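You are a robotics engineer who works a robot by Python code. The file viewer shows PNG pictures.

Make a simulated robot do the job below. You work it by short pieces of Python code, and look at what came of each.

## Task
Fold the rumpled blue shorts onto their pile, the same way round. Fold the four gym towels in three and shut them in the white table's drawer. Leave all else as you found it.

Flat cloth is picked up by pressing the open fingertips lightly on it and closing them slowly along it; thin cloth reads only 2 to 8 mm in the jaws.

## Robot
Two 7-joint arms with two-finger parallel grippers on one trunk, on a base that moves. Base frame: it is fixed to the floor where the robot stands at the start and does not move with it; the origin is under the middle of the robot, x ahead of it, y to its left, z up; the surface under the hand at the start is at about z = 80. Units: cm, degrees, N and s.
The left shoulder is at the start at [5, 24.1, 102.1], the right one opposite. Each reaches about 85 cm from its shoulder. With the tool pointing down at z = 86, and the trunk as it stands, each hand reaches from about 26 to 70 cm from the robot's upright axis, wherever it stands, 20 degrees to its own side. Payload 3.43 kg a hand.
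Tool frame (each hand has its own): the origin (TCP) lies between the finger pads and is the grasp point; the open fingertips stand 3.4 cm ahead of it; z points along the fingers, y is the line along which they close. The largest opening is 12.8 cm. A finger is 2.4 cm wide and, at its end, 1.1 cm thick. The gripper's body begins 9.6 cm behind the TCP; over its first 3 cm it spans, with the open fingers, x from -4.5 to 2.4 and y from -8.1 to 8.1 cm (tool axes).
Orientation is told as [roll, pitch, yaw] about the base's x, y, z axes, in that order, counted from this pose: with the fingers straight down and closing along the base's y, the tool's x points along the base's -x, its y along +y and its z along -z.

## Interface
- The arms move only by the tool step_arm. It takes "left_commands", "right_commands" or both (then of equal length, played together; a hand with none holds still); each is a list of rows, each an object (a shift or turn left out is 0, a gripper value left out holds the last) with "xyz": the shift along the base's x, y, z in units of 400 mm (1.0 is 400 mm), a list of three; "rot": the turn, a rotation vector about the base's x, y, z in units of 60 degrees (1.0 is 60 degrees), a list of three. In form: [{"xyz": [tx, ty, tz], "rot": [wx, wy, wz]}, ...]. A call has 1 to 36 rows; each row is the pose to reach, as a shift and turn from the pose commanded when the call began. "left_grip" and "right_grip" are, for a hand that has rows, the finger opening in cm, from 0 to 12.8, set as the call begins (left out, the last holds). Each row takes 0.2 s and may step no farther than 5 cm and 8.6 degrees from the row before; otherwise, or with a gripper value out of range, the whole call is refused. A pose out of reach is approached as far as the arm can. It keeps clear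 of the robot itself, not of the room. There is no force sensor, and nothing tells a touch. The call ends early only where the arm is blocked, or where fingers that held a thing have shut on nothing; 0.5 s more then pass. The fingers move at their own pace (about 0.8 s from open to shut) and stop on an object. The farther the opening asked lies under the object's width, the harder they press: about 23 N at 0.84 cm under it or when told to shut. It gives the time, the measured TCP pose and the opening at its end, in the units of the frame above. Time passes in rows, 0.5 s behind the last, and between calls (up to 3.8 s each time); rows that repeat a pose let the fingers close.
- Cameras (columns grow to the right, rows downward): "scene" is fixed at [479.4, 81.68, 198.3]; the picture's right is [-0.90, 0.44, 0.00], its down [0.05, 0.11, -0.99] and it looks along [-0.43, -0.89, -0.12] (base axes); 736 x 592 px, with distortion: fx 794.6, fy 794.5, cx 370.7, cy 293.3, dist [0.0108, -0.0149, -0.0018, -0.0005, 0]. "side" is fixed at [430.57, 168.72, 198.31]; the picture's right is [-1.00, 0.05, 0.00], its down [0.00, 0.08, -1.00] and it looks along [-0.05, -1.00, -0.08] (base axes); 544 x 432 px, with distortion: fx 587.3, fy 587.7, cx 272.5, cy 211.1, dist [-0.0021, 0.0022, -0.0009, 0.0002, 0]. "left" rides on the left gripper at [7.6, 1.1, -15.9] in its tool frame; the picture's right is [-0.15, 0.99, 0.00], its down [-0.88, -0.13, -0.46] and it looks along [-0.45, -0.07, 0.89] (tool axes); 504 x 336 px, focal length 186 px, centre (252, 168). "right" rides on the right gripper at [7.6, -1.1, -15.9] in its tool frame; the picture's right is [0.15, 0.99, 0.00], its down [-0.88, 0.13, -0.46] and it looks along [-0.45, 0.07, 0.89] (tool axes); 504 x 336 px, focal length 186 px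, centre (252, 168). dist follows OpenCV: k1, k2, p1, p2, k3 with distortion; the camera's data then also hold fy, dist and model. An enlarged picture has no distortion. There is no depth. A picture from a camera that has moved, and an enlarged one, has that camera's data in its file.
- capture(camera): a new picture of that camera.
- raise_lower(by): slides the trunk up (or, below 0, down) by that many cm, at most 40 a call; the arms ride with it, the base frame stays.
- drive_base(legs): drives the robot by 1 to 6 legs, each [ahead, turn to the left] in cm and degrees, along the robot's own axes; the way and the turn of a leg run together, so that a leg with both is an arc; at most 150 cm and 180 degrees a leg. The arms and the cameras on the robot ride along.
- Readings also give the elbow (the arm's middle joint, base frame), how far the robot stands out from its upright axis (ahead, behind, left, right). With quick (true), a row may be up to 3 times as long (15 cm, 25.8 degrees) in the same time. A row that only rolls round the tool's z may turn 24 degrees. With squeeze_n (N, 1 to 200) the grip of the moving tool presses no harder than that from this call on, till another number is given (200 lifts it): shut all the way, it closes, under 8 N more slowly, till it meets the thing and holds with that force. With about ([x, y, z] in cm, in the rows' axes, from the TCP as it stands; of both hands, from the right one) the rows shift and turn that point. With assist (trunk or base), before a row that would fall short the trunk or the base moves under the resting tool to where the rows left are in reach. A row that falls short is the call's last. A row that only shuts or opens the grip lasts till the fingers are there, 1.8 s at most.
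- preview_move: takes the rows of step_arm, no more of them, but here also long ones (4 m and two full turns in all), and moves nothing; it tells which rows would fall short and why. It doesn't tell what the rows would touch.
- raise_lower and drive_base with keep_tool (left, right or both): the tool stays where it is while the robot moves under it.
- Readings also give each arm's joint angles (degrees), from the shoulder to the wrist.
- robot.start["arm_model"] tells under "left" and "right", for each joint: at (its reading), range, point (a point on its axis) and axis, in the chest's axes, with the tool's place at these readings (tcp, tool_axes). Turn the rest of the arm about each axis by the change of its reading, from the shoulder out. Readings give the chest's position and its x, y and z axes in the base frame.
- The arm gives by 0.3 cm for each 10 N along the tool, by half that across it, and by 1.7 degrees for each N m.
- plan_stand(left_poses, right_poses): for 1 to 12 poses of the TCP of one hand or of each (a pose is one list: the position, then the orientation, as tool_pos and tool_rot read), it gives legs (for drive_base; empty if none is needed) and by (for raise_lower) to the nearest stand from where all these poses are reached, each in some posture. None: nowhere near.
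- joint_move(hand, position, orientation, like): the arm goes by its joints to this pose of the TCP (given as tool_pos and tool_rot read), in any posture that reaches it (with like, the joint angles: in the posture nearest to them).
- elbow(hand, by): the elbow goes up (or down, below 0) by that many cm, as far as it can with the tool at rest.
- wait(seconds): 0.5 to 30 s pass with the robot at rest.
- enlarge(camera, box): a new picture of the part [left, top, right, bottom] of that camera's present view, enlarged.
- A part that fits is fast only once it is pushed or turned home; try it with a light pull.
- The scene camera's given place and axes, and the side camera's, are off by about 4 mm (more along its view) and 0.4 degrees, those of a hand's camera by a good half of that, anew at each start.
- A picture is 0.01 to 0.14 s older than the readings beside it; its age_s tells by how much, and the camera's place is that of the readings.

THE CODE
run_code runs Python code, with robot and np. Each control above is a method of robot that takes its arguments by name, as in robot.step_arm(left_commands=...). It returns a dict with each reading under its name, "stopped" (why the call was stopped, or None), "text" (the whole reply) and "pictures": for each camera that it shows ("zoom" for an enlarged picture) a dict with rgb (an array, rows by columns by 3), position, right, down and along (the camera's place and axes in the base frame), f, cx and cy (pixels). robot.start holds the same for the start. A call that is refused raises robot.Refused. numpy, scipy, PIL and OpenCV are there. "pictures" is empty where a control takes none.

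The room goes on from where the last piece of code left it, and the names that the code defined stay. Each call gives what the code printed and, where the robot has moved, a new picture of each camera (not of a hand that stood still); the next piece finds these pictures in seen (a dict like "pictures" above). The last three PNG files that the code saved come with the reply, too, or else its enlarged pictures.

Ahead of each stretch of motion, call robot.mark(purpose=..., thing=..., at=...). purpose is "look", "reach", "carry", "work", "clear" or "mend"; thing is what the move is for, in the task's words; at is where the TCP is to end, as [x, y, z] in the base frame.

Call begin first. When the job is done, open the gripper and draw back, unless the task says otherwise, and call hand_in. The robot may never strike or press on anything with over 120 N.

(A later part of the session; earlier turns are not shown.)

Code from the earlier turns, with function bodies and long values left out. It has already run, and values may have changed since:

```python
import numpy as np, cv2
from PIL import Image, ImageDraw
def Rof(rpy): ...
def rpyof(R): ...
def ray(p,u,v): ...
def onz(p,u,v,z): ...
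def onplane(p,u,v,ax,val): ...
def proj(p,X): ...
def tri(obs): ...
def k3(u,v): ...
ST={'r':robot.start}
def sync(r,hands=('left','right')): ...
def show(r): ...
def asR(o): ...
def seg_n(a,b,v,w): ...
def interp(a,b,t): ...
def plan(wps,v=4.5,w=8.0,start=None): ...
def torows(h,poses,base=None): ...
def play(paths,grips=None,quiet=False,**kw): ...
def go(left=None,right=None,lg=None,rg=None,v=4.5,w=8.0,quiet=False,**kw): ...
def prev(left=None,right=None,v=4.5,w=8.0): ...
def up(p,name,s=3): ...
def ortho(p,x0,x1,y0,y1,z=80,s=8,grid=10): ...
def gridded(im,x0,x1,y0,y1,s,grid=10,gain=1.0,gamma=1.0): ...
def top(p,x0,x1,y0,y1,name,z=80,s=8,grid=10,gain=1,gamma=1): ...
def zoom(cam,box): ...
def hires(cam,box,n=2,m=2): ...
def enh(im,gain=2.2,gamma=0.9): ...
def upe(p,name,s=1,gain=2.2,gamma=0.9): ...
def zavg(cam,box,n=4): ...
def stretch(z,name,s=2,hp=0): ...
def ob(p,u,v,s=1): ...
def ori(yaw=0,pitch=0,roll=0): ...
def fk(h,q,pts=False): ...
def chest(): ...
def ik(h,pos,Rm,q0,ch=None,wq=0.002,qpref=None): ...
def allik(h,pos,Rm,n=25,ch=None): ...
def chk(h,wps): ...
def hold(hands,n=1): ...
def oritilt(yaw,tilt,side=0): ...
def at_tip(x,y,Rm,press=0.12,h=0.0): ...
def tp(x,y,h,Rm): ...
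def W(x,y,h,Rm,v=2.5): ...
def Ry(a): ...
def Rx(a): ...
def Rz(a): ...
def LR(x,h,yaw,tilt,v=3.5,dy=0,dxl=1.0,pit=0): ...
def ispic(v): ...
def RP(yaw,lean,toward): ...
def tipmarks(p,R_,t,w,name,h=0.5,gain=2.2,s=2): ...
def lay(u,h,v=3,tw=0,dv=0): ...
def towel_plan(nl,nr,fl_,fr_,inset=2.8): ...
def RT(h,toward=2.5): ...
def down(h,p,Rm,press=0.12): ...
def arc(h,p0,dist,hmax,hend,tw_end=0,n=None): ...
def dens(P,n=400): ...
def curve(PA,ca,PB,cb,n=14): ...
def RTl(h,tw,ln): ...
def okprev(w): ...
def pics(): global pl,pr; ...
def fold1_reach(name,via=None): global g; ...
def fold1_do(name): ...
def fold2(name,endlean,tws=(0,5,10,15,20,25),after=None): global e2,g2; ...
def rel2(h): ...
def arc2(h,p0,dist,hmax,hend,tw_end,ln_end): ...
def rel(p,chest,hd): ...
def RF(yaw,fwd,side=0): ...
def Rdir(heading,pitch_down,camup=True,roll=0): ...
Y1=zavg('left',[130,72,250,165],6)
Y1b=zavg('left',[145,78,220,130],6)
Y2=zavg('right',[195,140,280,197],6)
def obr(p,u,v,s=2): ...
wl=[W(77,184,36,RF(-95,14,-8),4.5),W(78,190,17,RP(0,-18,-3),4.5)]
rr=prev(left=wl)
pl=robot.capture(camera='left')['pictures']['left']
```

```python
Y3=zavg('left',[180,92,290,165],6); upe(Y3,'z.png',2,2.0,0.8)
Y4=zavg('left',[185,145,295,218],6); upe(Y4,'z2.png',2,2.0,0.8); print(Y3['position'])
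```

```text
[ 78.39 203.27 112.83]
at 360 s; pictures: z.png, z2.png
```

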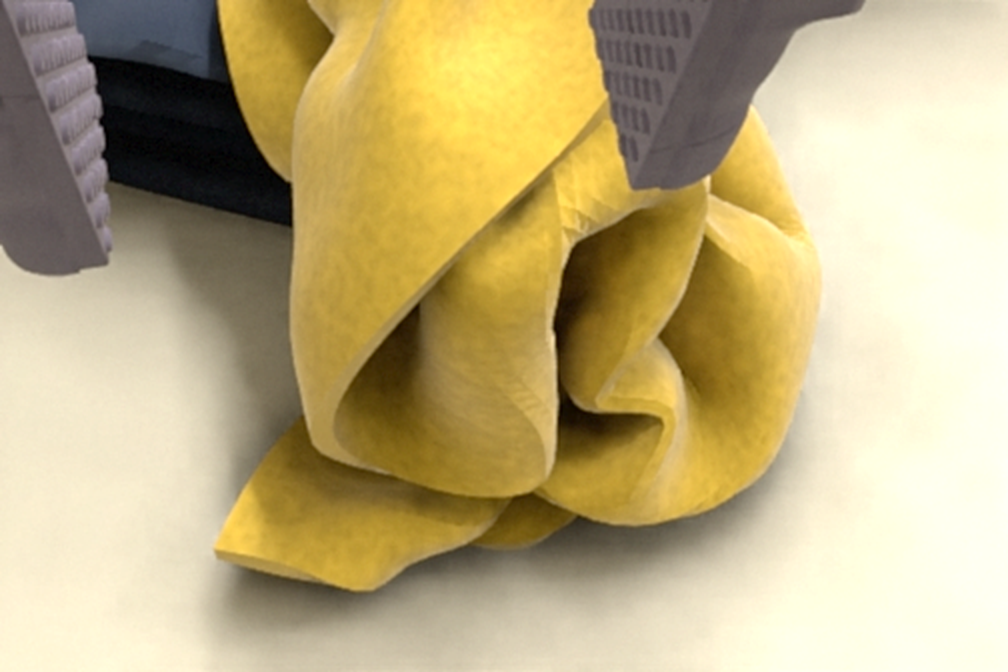

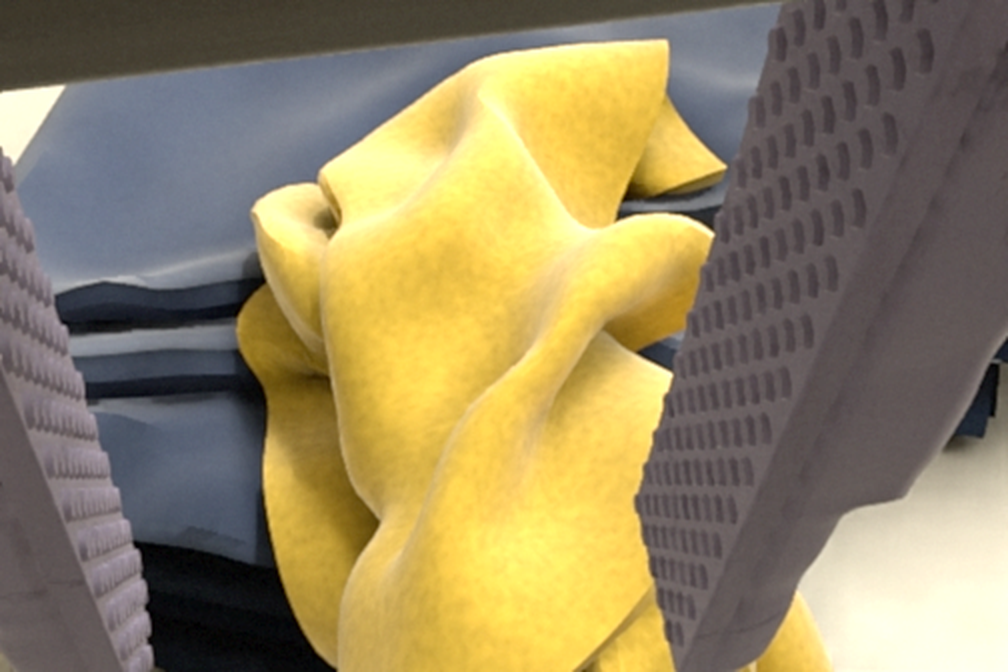

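```python
for nm,a_,b_ in [('c4',(432,614),(217,551)),('bend',(540,620),(375,588)),('c3',(495,578),(325,445)),('under',(440,495),(305,415)),('e',(610,562),(475,543))]:
    X,e=tri([ob(Y1b,*a_,2),ob(Y3,*b_,2)]); print(nm,X.round(1),e)
print(tri([ob(Y1,605,122,2),ob(Y4,725,170,2),obr(Y2,260,538)]))
```

```text
c4 [ 81.7 187.4  81.9] [np.float64(0.94), np.float64(1.13)]
bend [ 79.  188.4  81.5] [np.float64(5.42), np.float64(6.98)]
c3 [ 79.3 187.   84.4] [np.float64(2.17), np.float64(2.76)]
under [ 79.9 184.8  82.1] [np.float64(5.94), np.float64(7.45)]
e [ 76.8 187.7  81.1] [np.float64(3.77), np.float64(4.67)]
(array([ 67.81, 169.99,  87.37]), [np.float64(0.17), np.float64(0.64), np.float64(0.53)])
at 360 s; pictures: none, as the robot has not moved
```

```python
RG=RP(0,-12,0)
robot.mark(purpose='mend',thing='yellow gym towel',at=list(tp(78.4,184.6,3.6,RG)))
r=go(left=[W(78.4,186,10,RG,3.5),W(78.4,184.6,3.6,RG,2)])
upe(zavg('left',[150,70,360,210],2),'z0.png',2,2.0,0.8)
r=play(hold(['left'],1),{'left':0},squeeze_n=30)
upe(zavg('left',[150,70,360,210],2),'z.png',2,2.0,0.8)
```

```text
left [78.39, 185.28, 86.96] [-0.1, -11.8, -89.9] w 6.0 elb [51.0, 201.5, 114.8] q [98.0, 40.9, -108.2, 69.3, 111.4, -75.2, -66.0]
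right [65.99, 147.98, 114.06] [-1.0, 75.9, -113.2] w 6.99 elb [37.3, 105.1, 114.2] q [101.2, 73.7, -86.5, 123.4, -44.6, 29.4, -35.1]
t 361.9 base [21.47, 158.63, 0.2] chest [21.65, 158.36, 112.01] stopped None
left [78.37, 185.25, 86.94] [0.1, -12.1, -90.1] w 0.8 elb [50.9, 201.6, 114.8] q [97.9, 41.2, -108.0, 69.6, 111.3, -75.0, -66.1]
right [66.0, 147.96, 114.04] [-1.1, 75.9, -113.3] w 6.99 elb [37.3, 105.1, 114.2] q [101.2, 73.7, -86.5, 123.4, -44.6, 29.4, -35.1]
t 362.9 base [21.46, 158.63, 0.2] chest [21.67, 158.35, 112.01] stopped None
at 363 s; pictures: scene, left, side, z0.png, z.png
```

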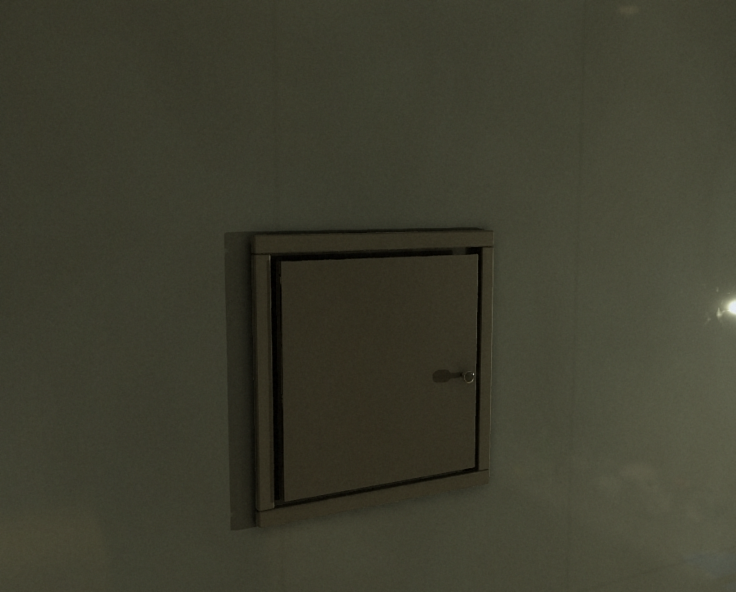

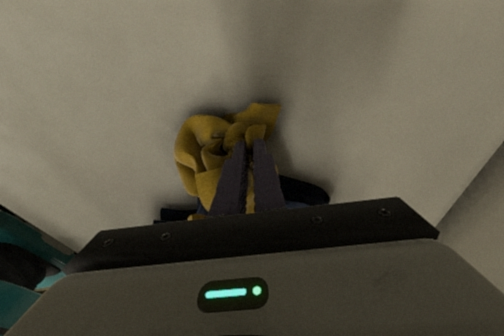

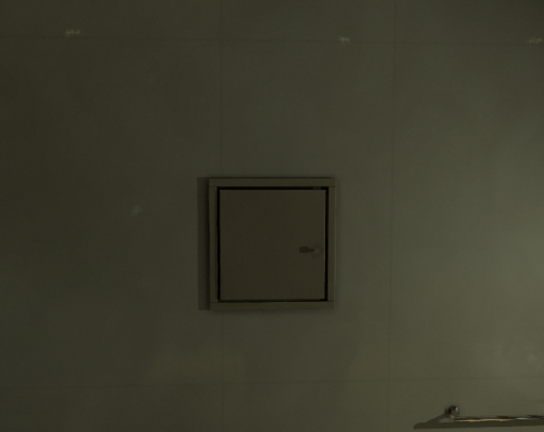

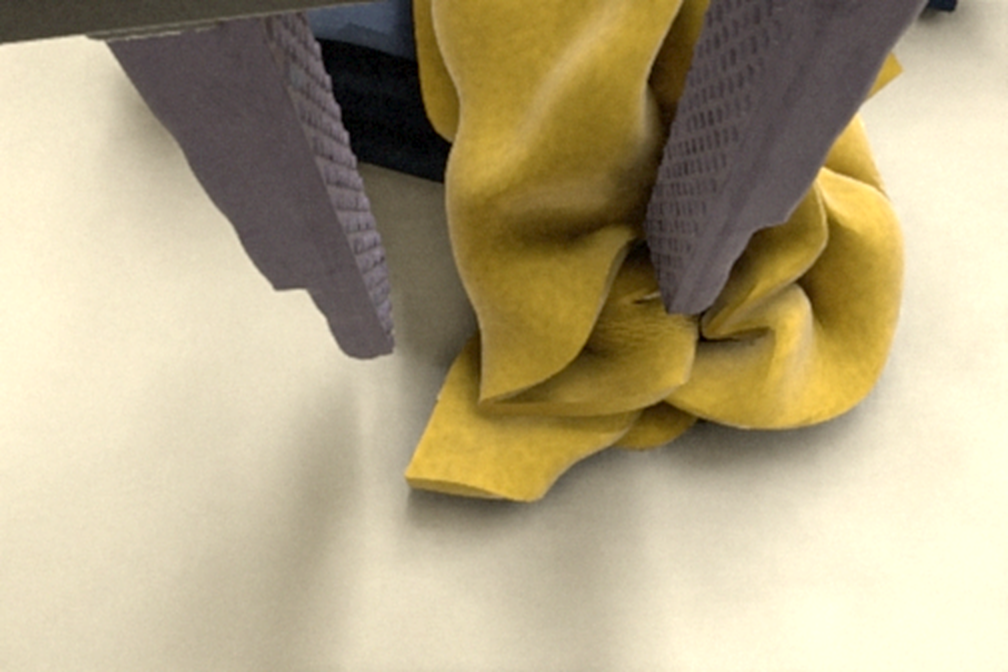

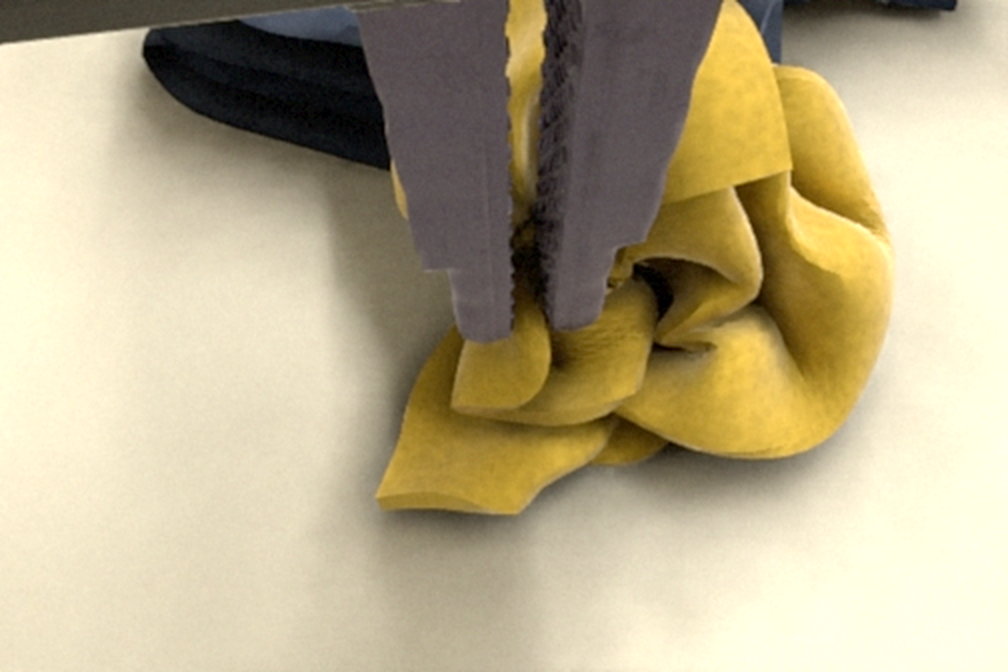

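```python
wl=[W(78,184,10,RG,2.5),W(77,182,22,RP(0,-12,-8),3),W(76,182,34,RP(0,-12,-16),3)]
rr=prev(left=wl)
if 'every row' in rr['text']: r=go(left=wl,squeeze_n=200)
pics(); upe(pl,'l.png',2,1.8)
Y5=zavg('right',[140,20,340,220],3); Image.fromarray(enh(Y5['rgb'],1.9,0.8)).resize((1008,672),Image.LANCZOS).save('z.png')
```

```text
every row is in reach
left [75.05, 182.73, 117.21] [16.0, -11.6, -93.1] w 0.72 elb [45.6, 202.0, 126.9] q [128.7, 42.5, -99.5, 75.8, 115.0, -93.5, -55.6]
right [66.01, 147.98, 114.04] [-1.0, 75.9, -113.3] w 6.99 elb [37.3, 105.1, 114.2] q [101.2, 73.7, -86.5, 123.4, -44.6, 29.3, -35.2]
t 365.7 base [21.46, 158.63, 0.2] chest [21.68, 158.37, 112.05] stopped None
at 367 s; pictures: scene, left, side, l.png, z.png
```

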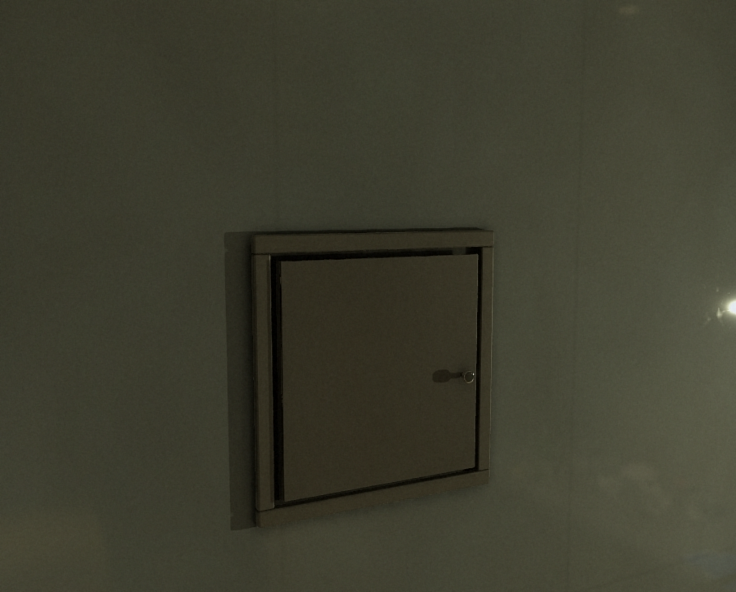

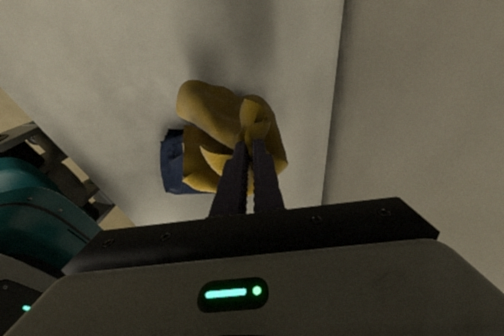

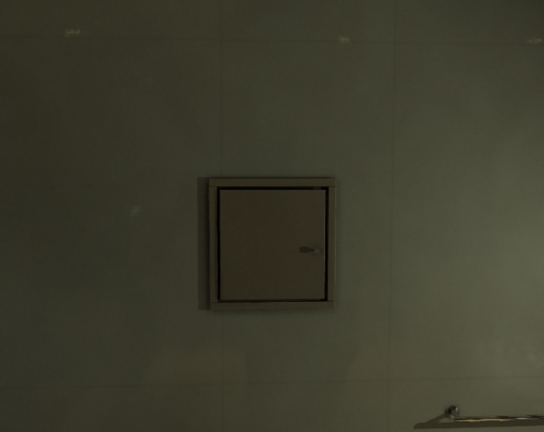

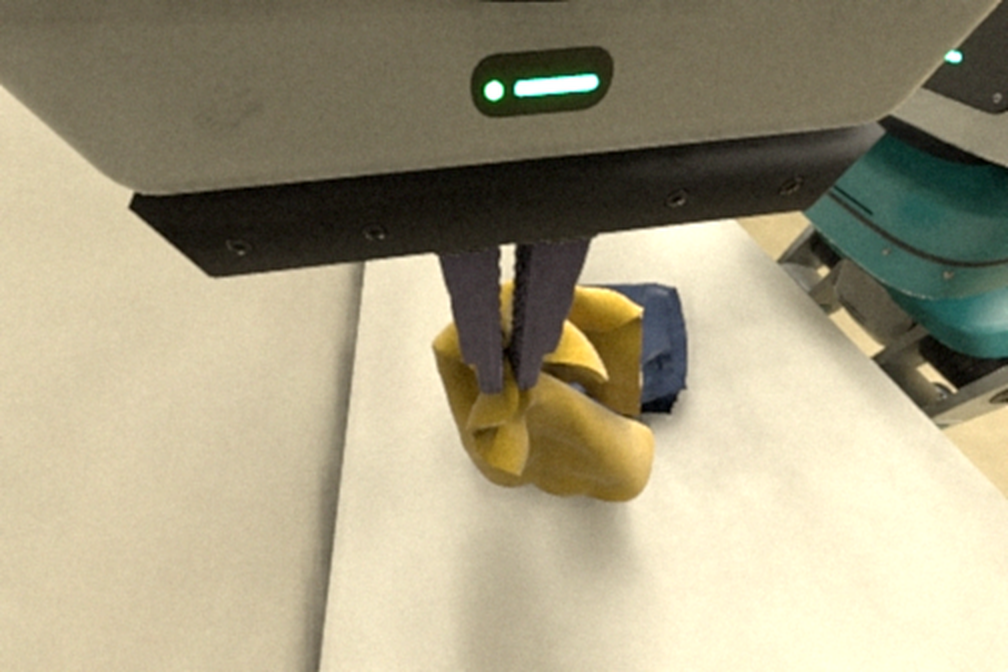

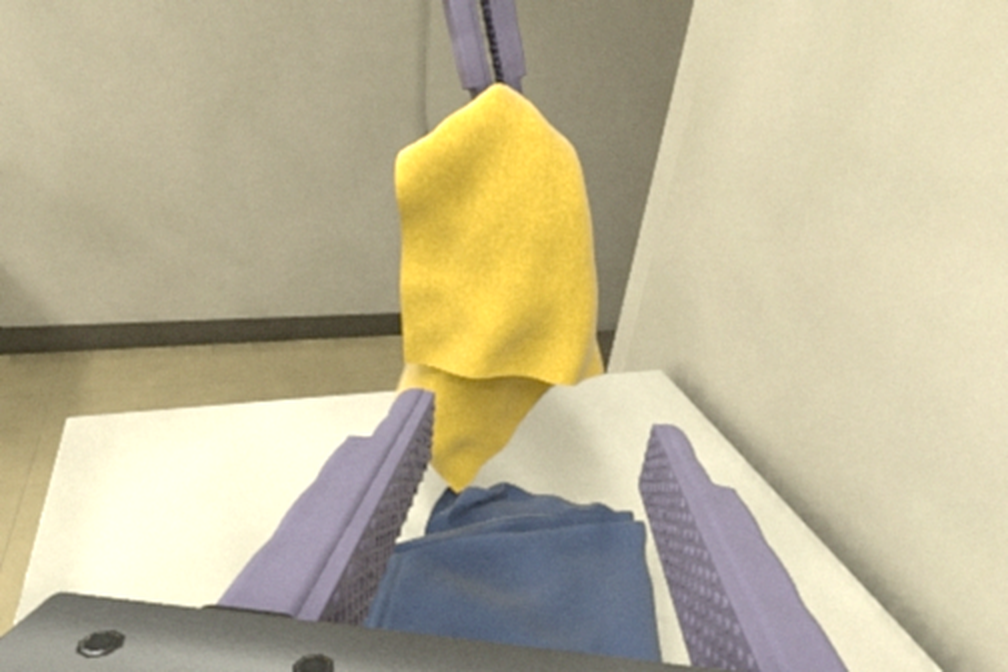

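```python
Y6=zavg('left',[160,70,310,205],4); upe(Y6,'z.png',2,2.2,0.8)
Y7=zavg('right',[195,45,295,175],4); Image.fromarray(enh(Y7['rgb'],1.7,0.9)).resize((1008,672),Image.LANCZOS).save('z2.png')
```

```text
at 368 s; pictures: z.png, z2.png
```

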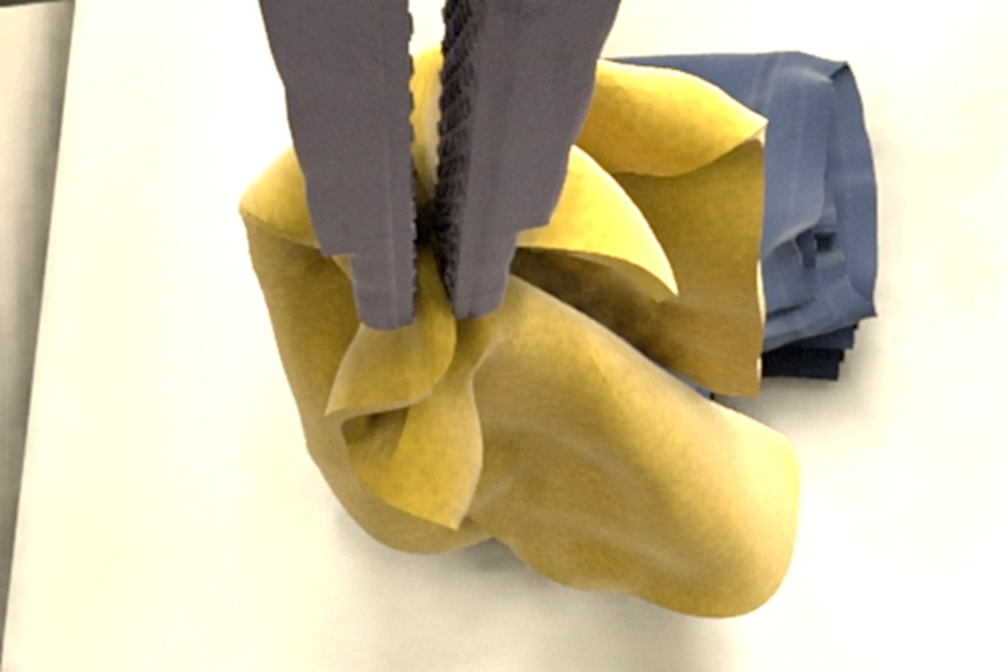

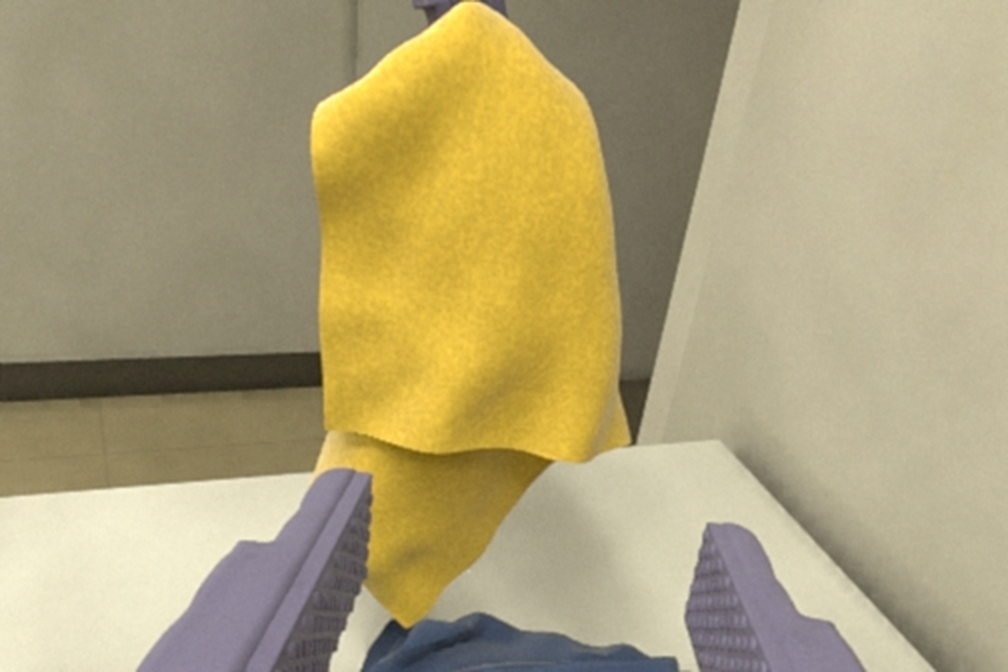

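```python
print(tri([ob(Y6,755,395,2),obr(Y7,326,430)]),tri([ob(Y6,765,122,2),obr(Y7,315,115)]))
robot.mark(purpose='carry',thing='yellow gym towel',at=[72,118,125])
wl=[W(73,178,42,RP(0,-8,-18),3)]
rr=prev(left=wl)
if 'every row' in rr['text']:
    r=go(left=wl)
    r=robot.drive_base(legs=[[-7.5,0],[0,-90.2],[52,0],[9.5,91.3]]); sync(r); show(r)
pics()
Y6=zavg('left',[160,70,310,205],3); upe(Y6,'z.png',2,2.2,0.8)
Y7=zavg('right',[140,0,300,160],3); Image.fromarray(enh(Y7['rgb'],1.7,0.9)).resize((1008,672),Image.LANCZOS).save('z2.png')
```

```text
(array([ 68.34, 180.78,  98.73]), [np.float64(0.05), np.float64(0.04)]) (array([ 67.93, 180.9 , 113.79]), [np.float64(2.26), np.float64(1.15)])
every row is in reach
left [71.93, 178.47, 125.18] [18.0, -7.4, -92.5] w 0.68 elb [45.0, 198.0, 131.7] q [137.2, 33.5, -97.6, 70.8, 116.7, -101.1, -50.2]
right [66.01, 147.99, 114.04] [-1.0, 75.9, -113.3] w 6.99 elb [37.3, 105.1, 114.2] q [101.1, 73.7, -86.5, 123.5, -44.6, 29.3, -35.2]
t 369.3 base [21.46, 158.63, 0.2] chest [21.68, 158.38, 112.07] stopped None
left [69.81, 121.29, 125.17] [18.1, -7.4, -91.6] w 0.68 elb [42.7, 140.5, 131.6] q [137.0, 33.4, -97.3, 70.9, 116.5, -101.2, -49.9]
right [64.27, 90.81, 114.04] [-1.1, 75.9, -112.5] w 6.99 elb [36.1, 47.5, 114.2] q [101.1, 73.7, -86.5, 123.5, -44.7, 29.3, -35.1]
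t 380.8 base [19.93, 100.46, 1.0] chest [19.83, 100.56, 112.07] stopped None
at 382 s; pictures: scene, right, left, side, z.png, z2.png
```

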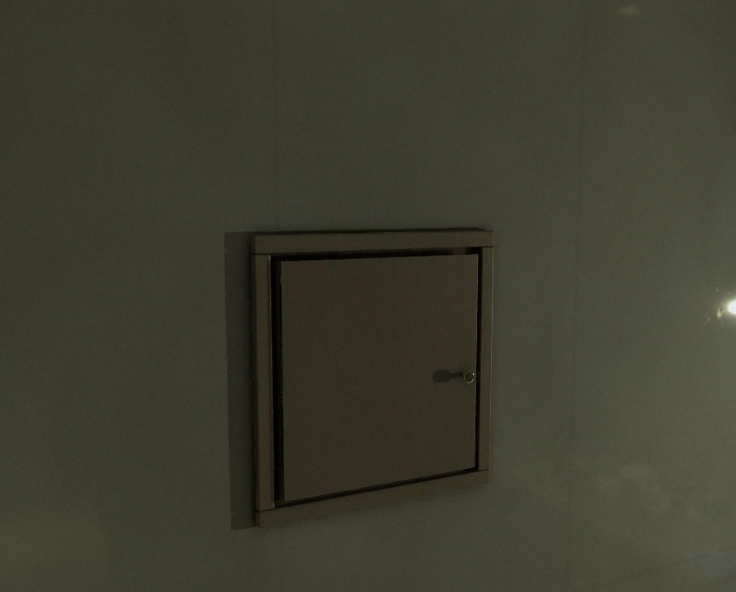

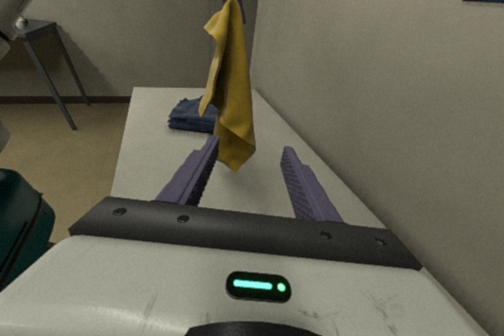

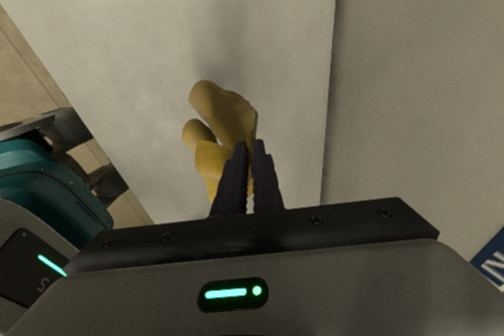

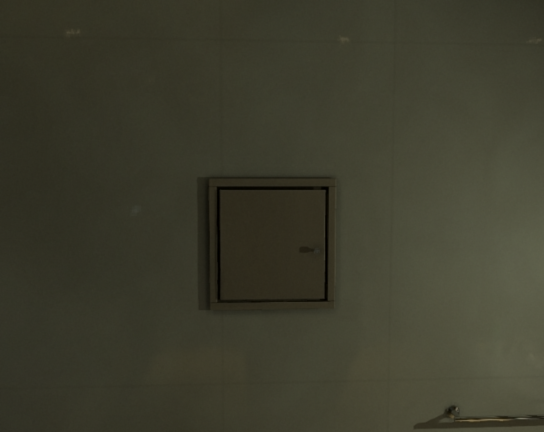

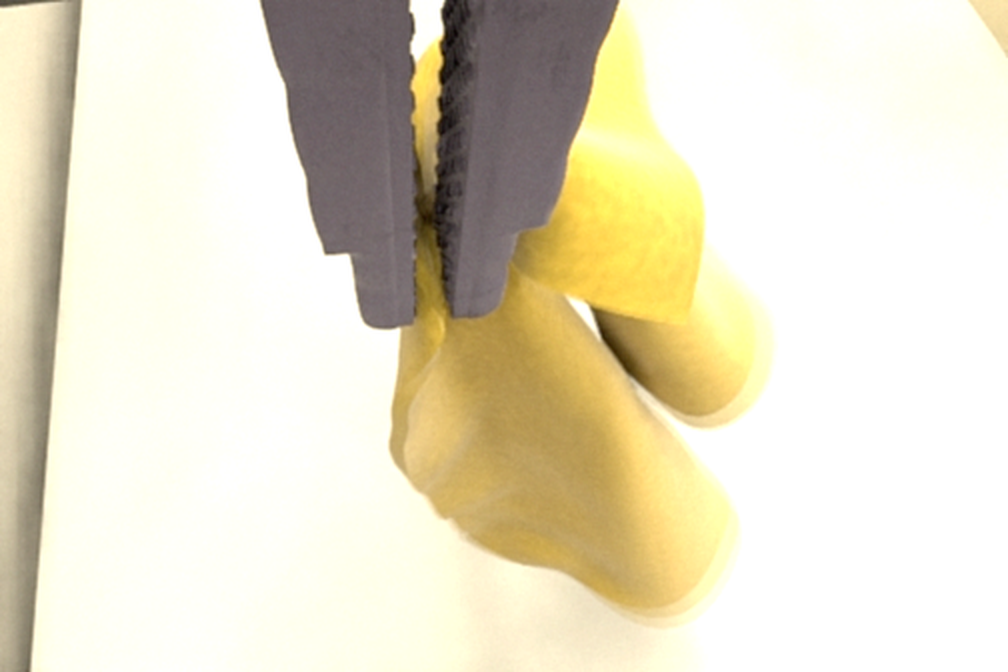

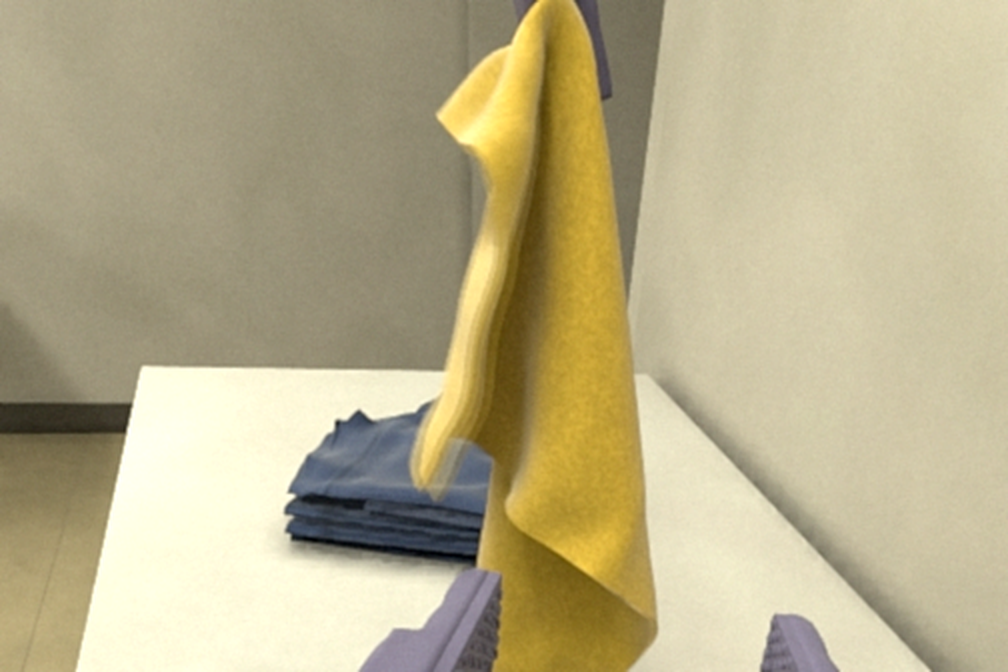

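```python
Y7=zavg('right',[170,70,290,185],1); Y7b=zavg('right',[170,70,290,185],1)
print(np.abs(Y7['rgb'].astype(int)-Y7b['rgb']).mean())
Image.fromarray(enh(Y7b['rgb'],1.7,0.9)).resize((1008,672),Image.LANCZOS).save('z2.png')
Y6=zavg('left',[160,70,310,205],1); upe(Y6,'z.png',2,1.7,0.9)
Y8=zavg('right',[140,0,320,180],1); Image.fromarray(enh(Y8['rgb'],1.7,0.9)).resize((1008,672),Image.LANCZOS).save('z3.png')
```

```text
2.048294201940035
at 385 s; pictures: z2.png, z.png, z3.png
```

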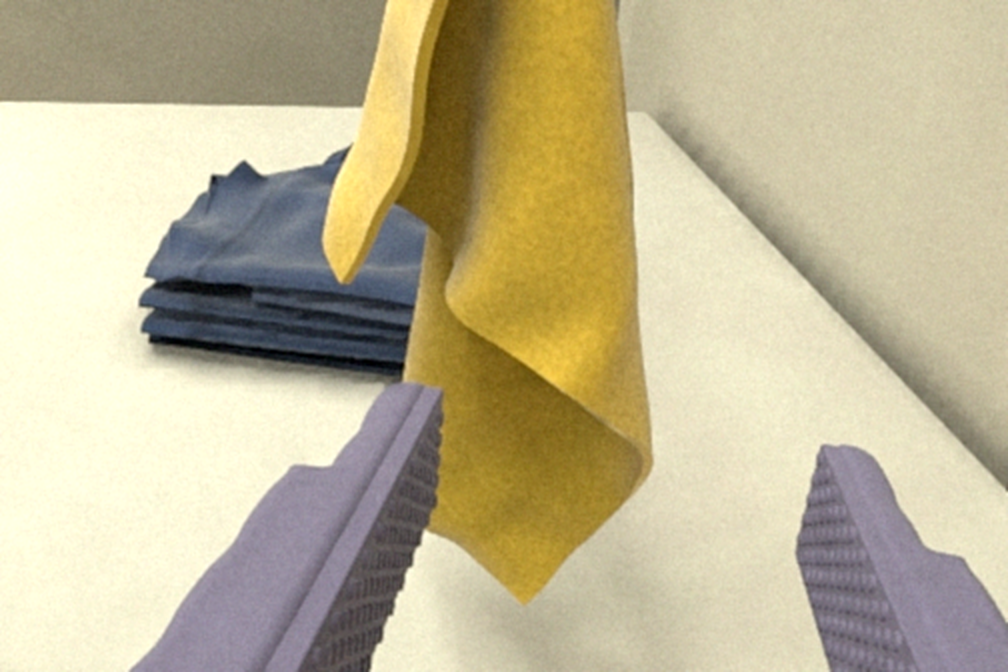

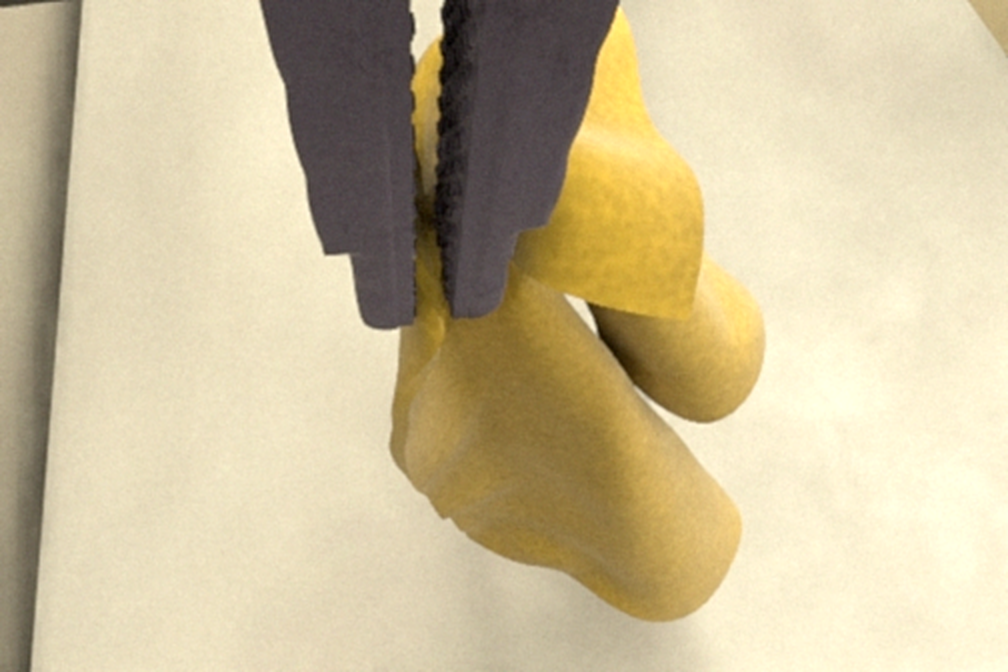

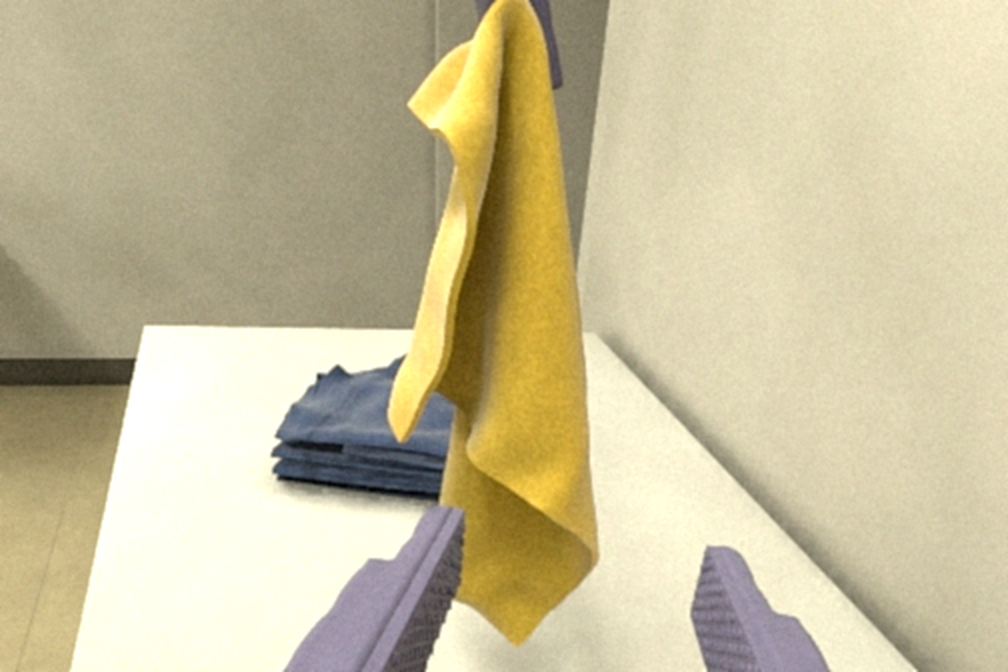

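```python
print('R1',tri([ob(Y6,690,318,2),obr(Y8,410,103)]))
o,d=ray(*obr(Y7b,345,280)); print(o,d,[ (o+d*(y-o[1])/d[1]).round(1) for y in (112,116,120,124)])
robot.mark(purpose='reach',thing='yellow gym towel',at=[64,116,105])
RR=Rdir(76,10)
wr=[(np.array([62.5,101,107.5]),RR,4)]
rr=prev(right=wr+[(np.array([65,118,105.]),RR,4)])
if 'every row' in rr['text']: r=go(right=wr)
pr=robot.capture(camera='right')['pictures']['right']
Y9=zavg('right',[150,30,350,190],1); Image.fromarray(enh(Y9['rgb'],1.7,0.9)).resize((1008,672),Image.LANCZOS).save('z.png')
```

```text
R1 (array([ 65.36, 123.22, 120.78]), [np.float64(4.78), np.float64(1.91)])
[ 58.33  78.55 125.33] [ 0.11  0.88 -0.46] [array([ 62.7, 112. , 107.9]), array([ 63.2, 116. , 105.8]), array([ 63.7, 120. , 103.8]), array([ 64.2, 124. , 101.7])]
every row is in reach
left [69.79, 121.31, 125.2] [18.1, -7.4, -91.6] w 0.68 elb [42.7, 140.5, 131.6] q [137.0, 33.4, -97.3, 70.9, 116.5, -101.2, -49.9]
right [62.5, 101.01, 107.53] [1.5, 80.0, -102.6] w 6.99 elb [43.6, 51.5, 111.8] q [89.3, 58.5, -90.1, 125.2, -50.9, 12.6, -40.8]
t 386.0 base [19.93, 100.46, 1.0] chest [19.82, 100.57, 112.07] stopped None
at 386 s; pictures: scene, right, side, z.png
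```

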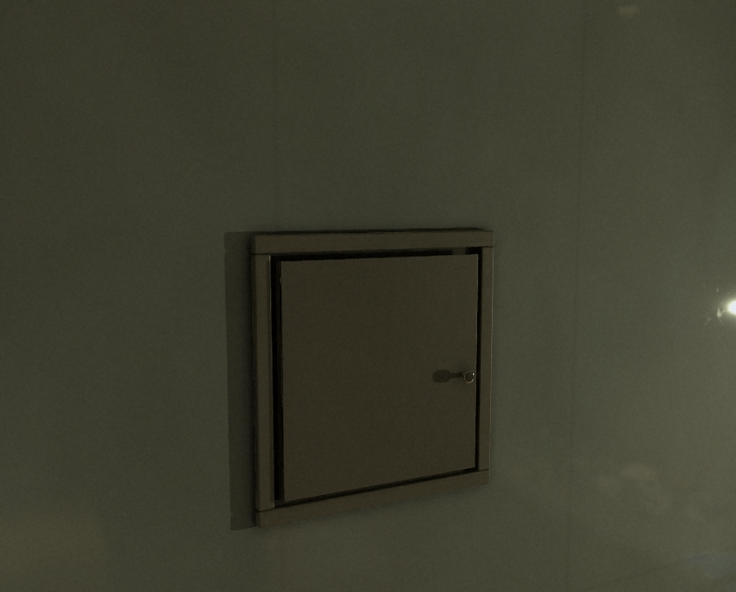

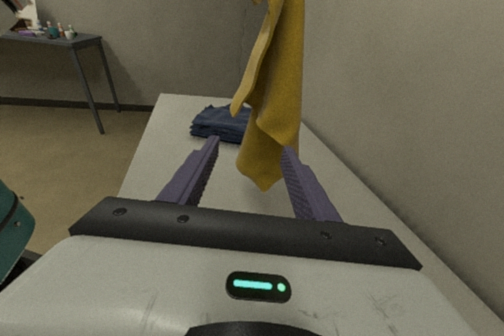

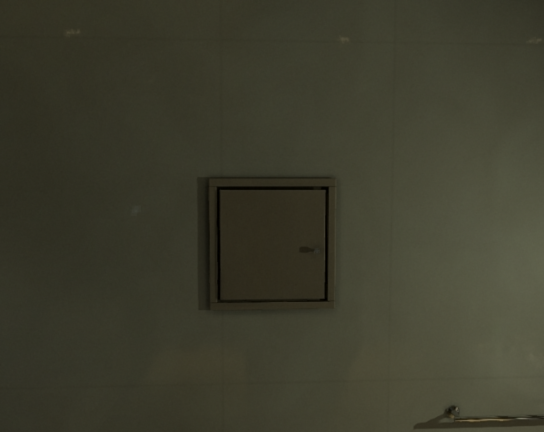

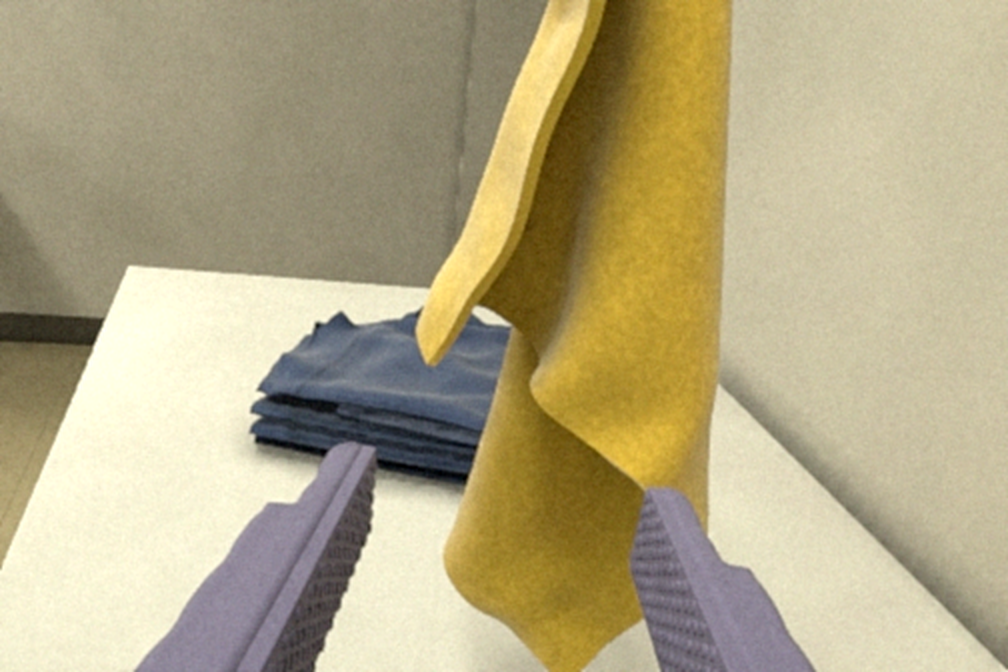

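```python
for nm,a_,b_ in [('P',(345,281),(431,364)),('kink',(408,175),(517,240)),('lobe2',(447,297),(532,385)),('flapback',(323,240),(416,328))]:
    X,e=tri([obr(Y7b,*a_),obr(Y9,*b_)]); print(nm,X.round(1),e)
Y6=zavg('left',[150,80,290,225],1); im=cv2.resize(enh(Y6['rgb'],1.6,0.9),None,fx=2,fy=2,interpolation=cv2.INTER_CUBIC)
o,d=ray(*obr(Y9,431,364))
for y in range(110,128,2):
    X=o+d*(y-o[1])/d[1]; q=(proj(Y6,X)*2).round().astype(int); cv2.circle(im,tuple(int(k) for k in q),3,(255,0,0),-1); print(y,X.round(1),(1008-q[0],672-q[1]))
Image.fromarray(im).rotate(180).save('z.png')
```

```text
P [ 63.2 116.8 105.4] [np.float64(1.56), np.float64(1.33)]
kink [ 64.5 111.2 111.8] [np.float64(2.01), np.float64(1.9)]
lobe2 [ 66.6 114.2 105.9] [np.float64(0.06), np.float64(0.08)]
flapback [ 62.7 118.4 106.3] [np.float64(0.9), np.float64(0.72)]
110 [ 61.9 110.  108.3] (np.int64(628), np.int64(197))
112 [ 62.2 112.  107.5] (np.int64(636), np.int64(248))
114 [ 62.6 114.  106.7] (np.int64(644), np.int64(301))
116 [ 63.  116.  105.8] (np.int64(652), np.int64(355))
118 [ 63.3 118.  105. ] (np.int64(660), np.int64(410))
120 [ 63.7 120.  104.2] (np.int64(669), np.int64(466))
122 [ 64.  122.  103.3] (np.int64(678), np.int64(524))
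124 [ 64.4 124.  102.5] (np.int64(687), np.int64(583))
126 [ 64.7 126.  101.6] (np.int64(696), np.int64(643))
at 387 s; pictures: z.png
```

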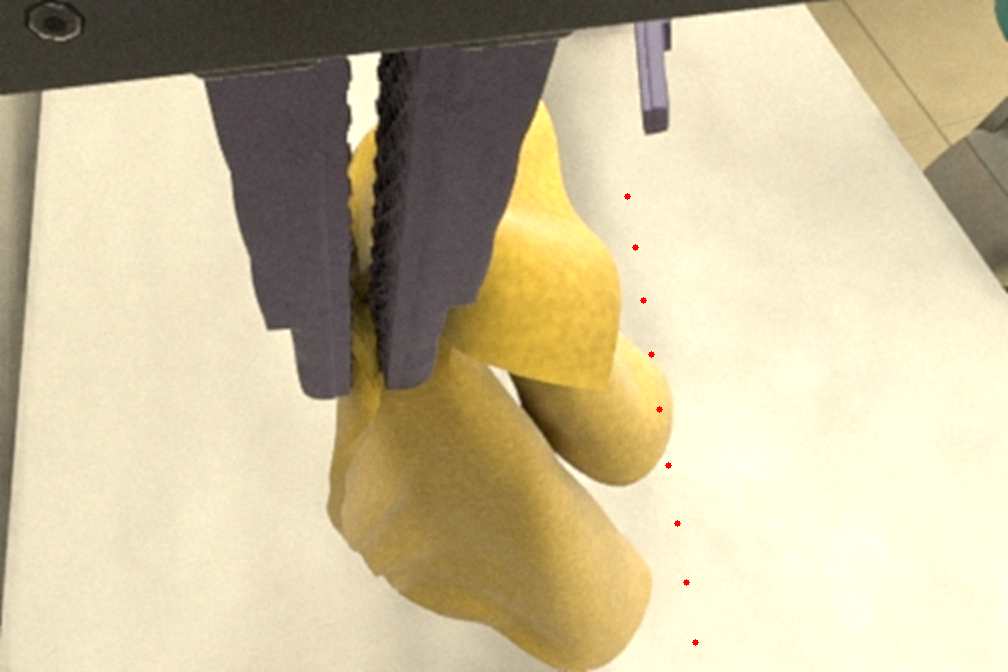

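```python
RR=Rdir(86,-10)
def tipw(p,Rm,v=2.5): return (np.array(p,float)-3.4*Rm[:,2],Rm,v)
wr=[tipw((63.0,109.5,107.0),RR,2.5)]
rr=prev(right=wr+[tipw((63.5,118.3,108.6),RR)])
if 'every row' in rr['text']: r=go(right=wr,rg=3.6)
Y10=zavg('right',[170,50,330,180],1); Image.fromarray(enh(Y10['rgb'],1.7,0.9)).resize((1008,672),Image.LANCZOS).save('z.png')
Y6=zavg('left',[150,80,290,225],1); upe(Y6,'z2.png',2,1.6,0.9)
```

```text
every row is in reach
left [69.79, 121.33, 125.2] [18.1, -7.4, -91.6] w 0.68 elb [42.7, 140.5, 131.6] q [137.0, 33.4, -97.3, 70.7, 116.5, -101.3, -50.0]
right [62.74, 106.17, 106.48] [-178.9, 80.0, 87.3] w 3.61 elb [44.9, 58.5, 96.2] q [48.2, 39.5, -56.8, 111.2, -33.4, 25.9, -79.2]
t 388.0 base [19.93, 100.46, 1.0] chest [19.81, 100.58, 112.02] stopped None
at 388 s; pictures: scene, right, side, z.png, z2.png
```

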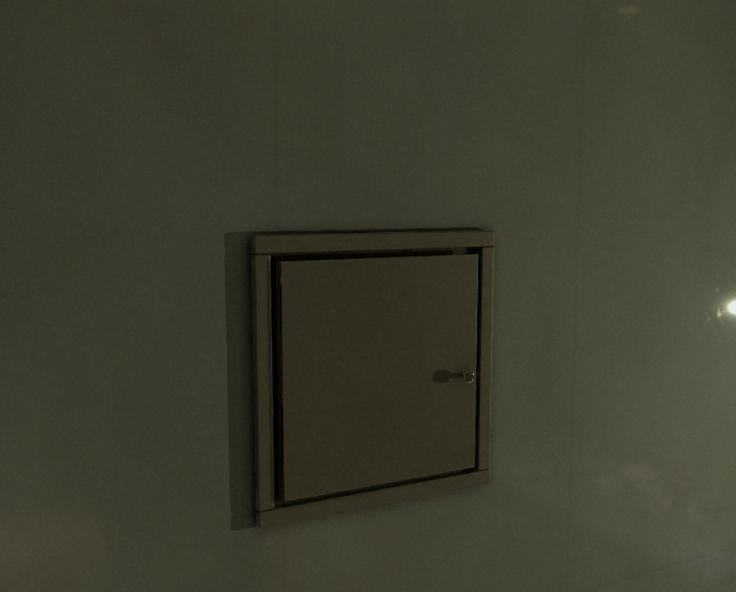

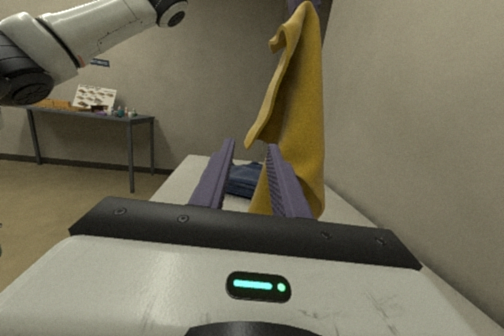

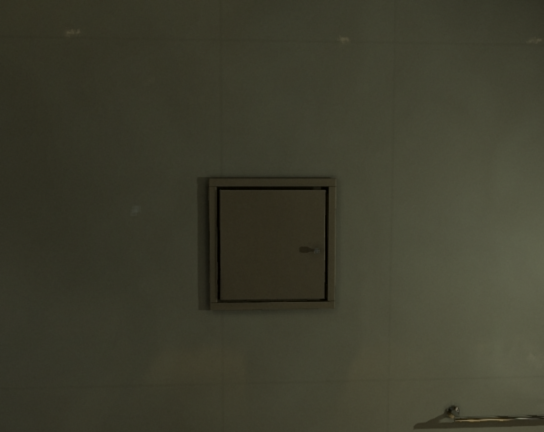

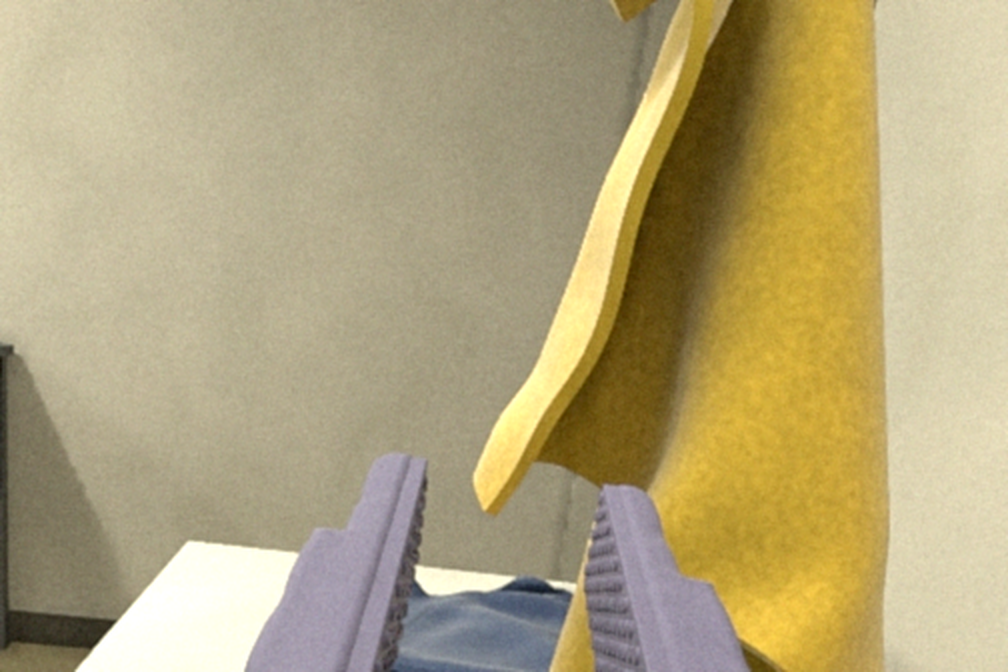

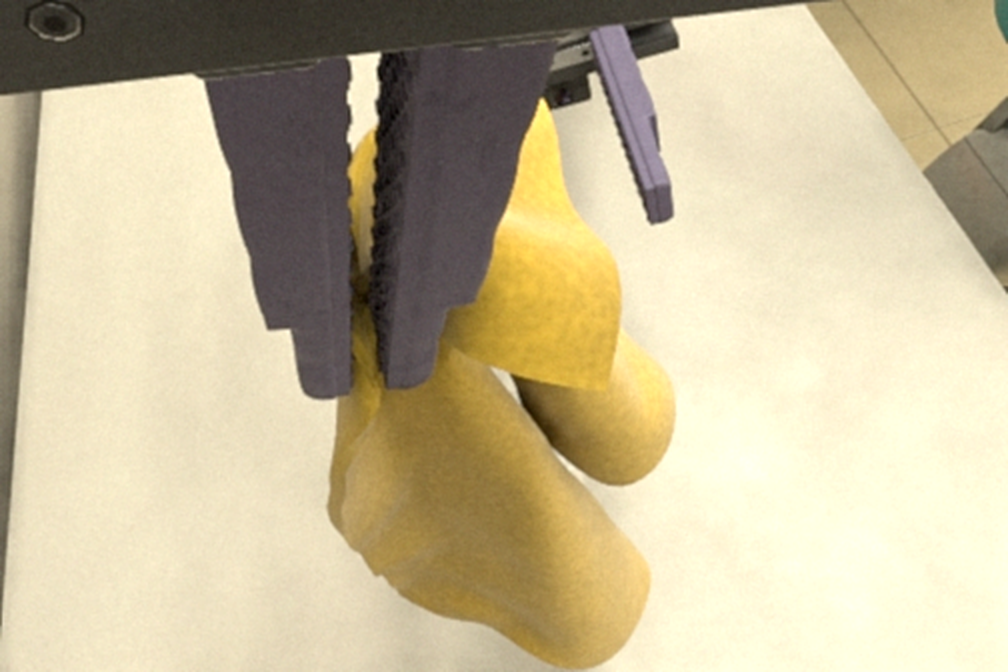

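```python
show(ST['r'])
for nm,a_,b_,c_ in [('P',(345,281),(431,364),(491,512)),('kink',(408,175),(517,240),(592,362)),('flapback',(323,240),(416,328),(474,480))]:
    X,e=tri([obr(Y7b,*a_),obr(Y9,*b_),obr(Y10,*c_)]); print(nm,X.round(1),e)
print(tri([obr(Y8,410,103),obr(Y10,622,20),ob(Y6,608,388,2)]))
Y10=zavg('right',[170,20,330,180],1); im=cv2.resize(enh(Y10['rgb'],1.7,0.9),None,fx=2,fy=2,interpolation=cv2.INTER_CUBIC)
for y in (112,114,116,118):
  for dx in (-1.8,1.8):
    for dz in (-1.1,1.1):
        q=(proj(Y10,np.array([63.6+dx,y,108.4+dz-(118-y)*0.17]))*2).round().astype(int); cv2.circle(im,tuple(int(k) for k in q),3,(255,0,0) if y==118 else (0,0,255),-1)
Image.fromarray(im).save('z.png')
```

```text
left [69.79, 121.33, 125.2] [18.1, -7.4, -91.6] w 0.68 elb [42.7, 140.5, 131.6] q [137.0, 33.4, -97.3, 70.7, 116.5, -101.3, -50.0]
right [62.74, 106.17, 106.48] [-178.9, 80.0, 87.3] w 3.61 elb [44.9, 58.5, 96.2] q [48.2, 39.5, -56.8, 111.2, -33.4, 25.9, -79.2]
t 388.0 base [19.93, 100.46, 1.0] chest [19.81, 100.58, 112.02] stopped None
P [ 63.1 116.  105.8] [np.float64(1.37), np.float64(1.81), np.float64(1.08)]
kink [ 65.2 114.6 110.6] [np.float64(3.59), np.float64(6.7), np.float64(4.45)]
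flapback [ 62.7 118.4 106.3] [np.float64(0.73), np.float64(0.89), np.float64(0.53)]
(array([ 65.52, 123.18, 120.65]), [np.float64(4.14), np.float64(6.12), np.float64(1.41)])
at 388 s; pictures: z.png
```

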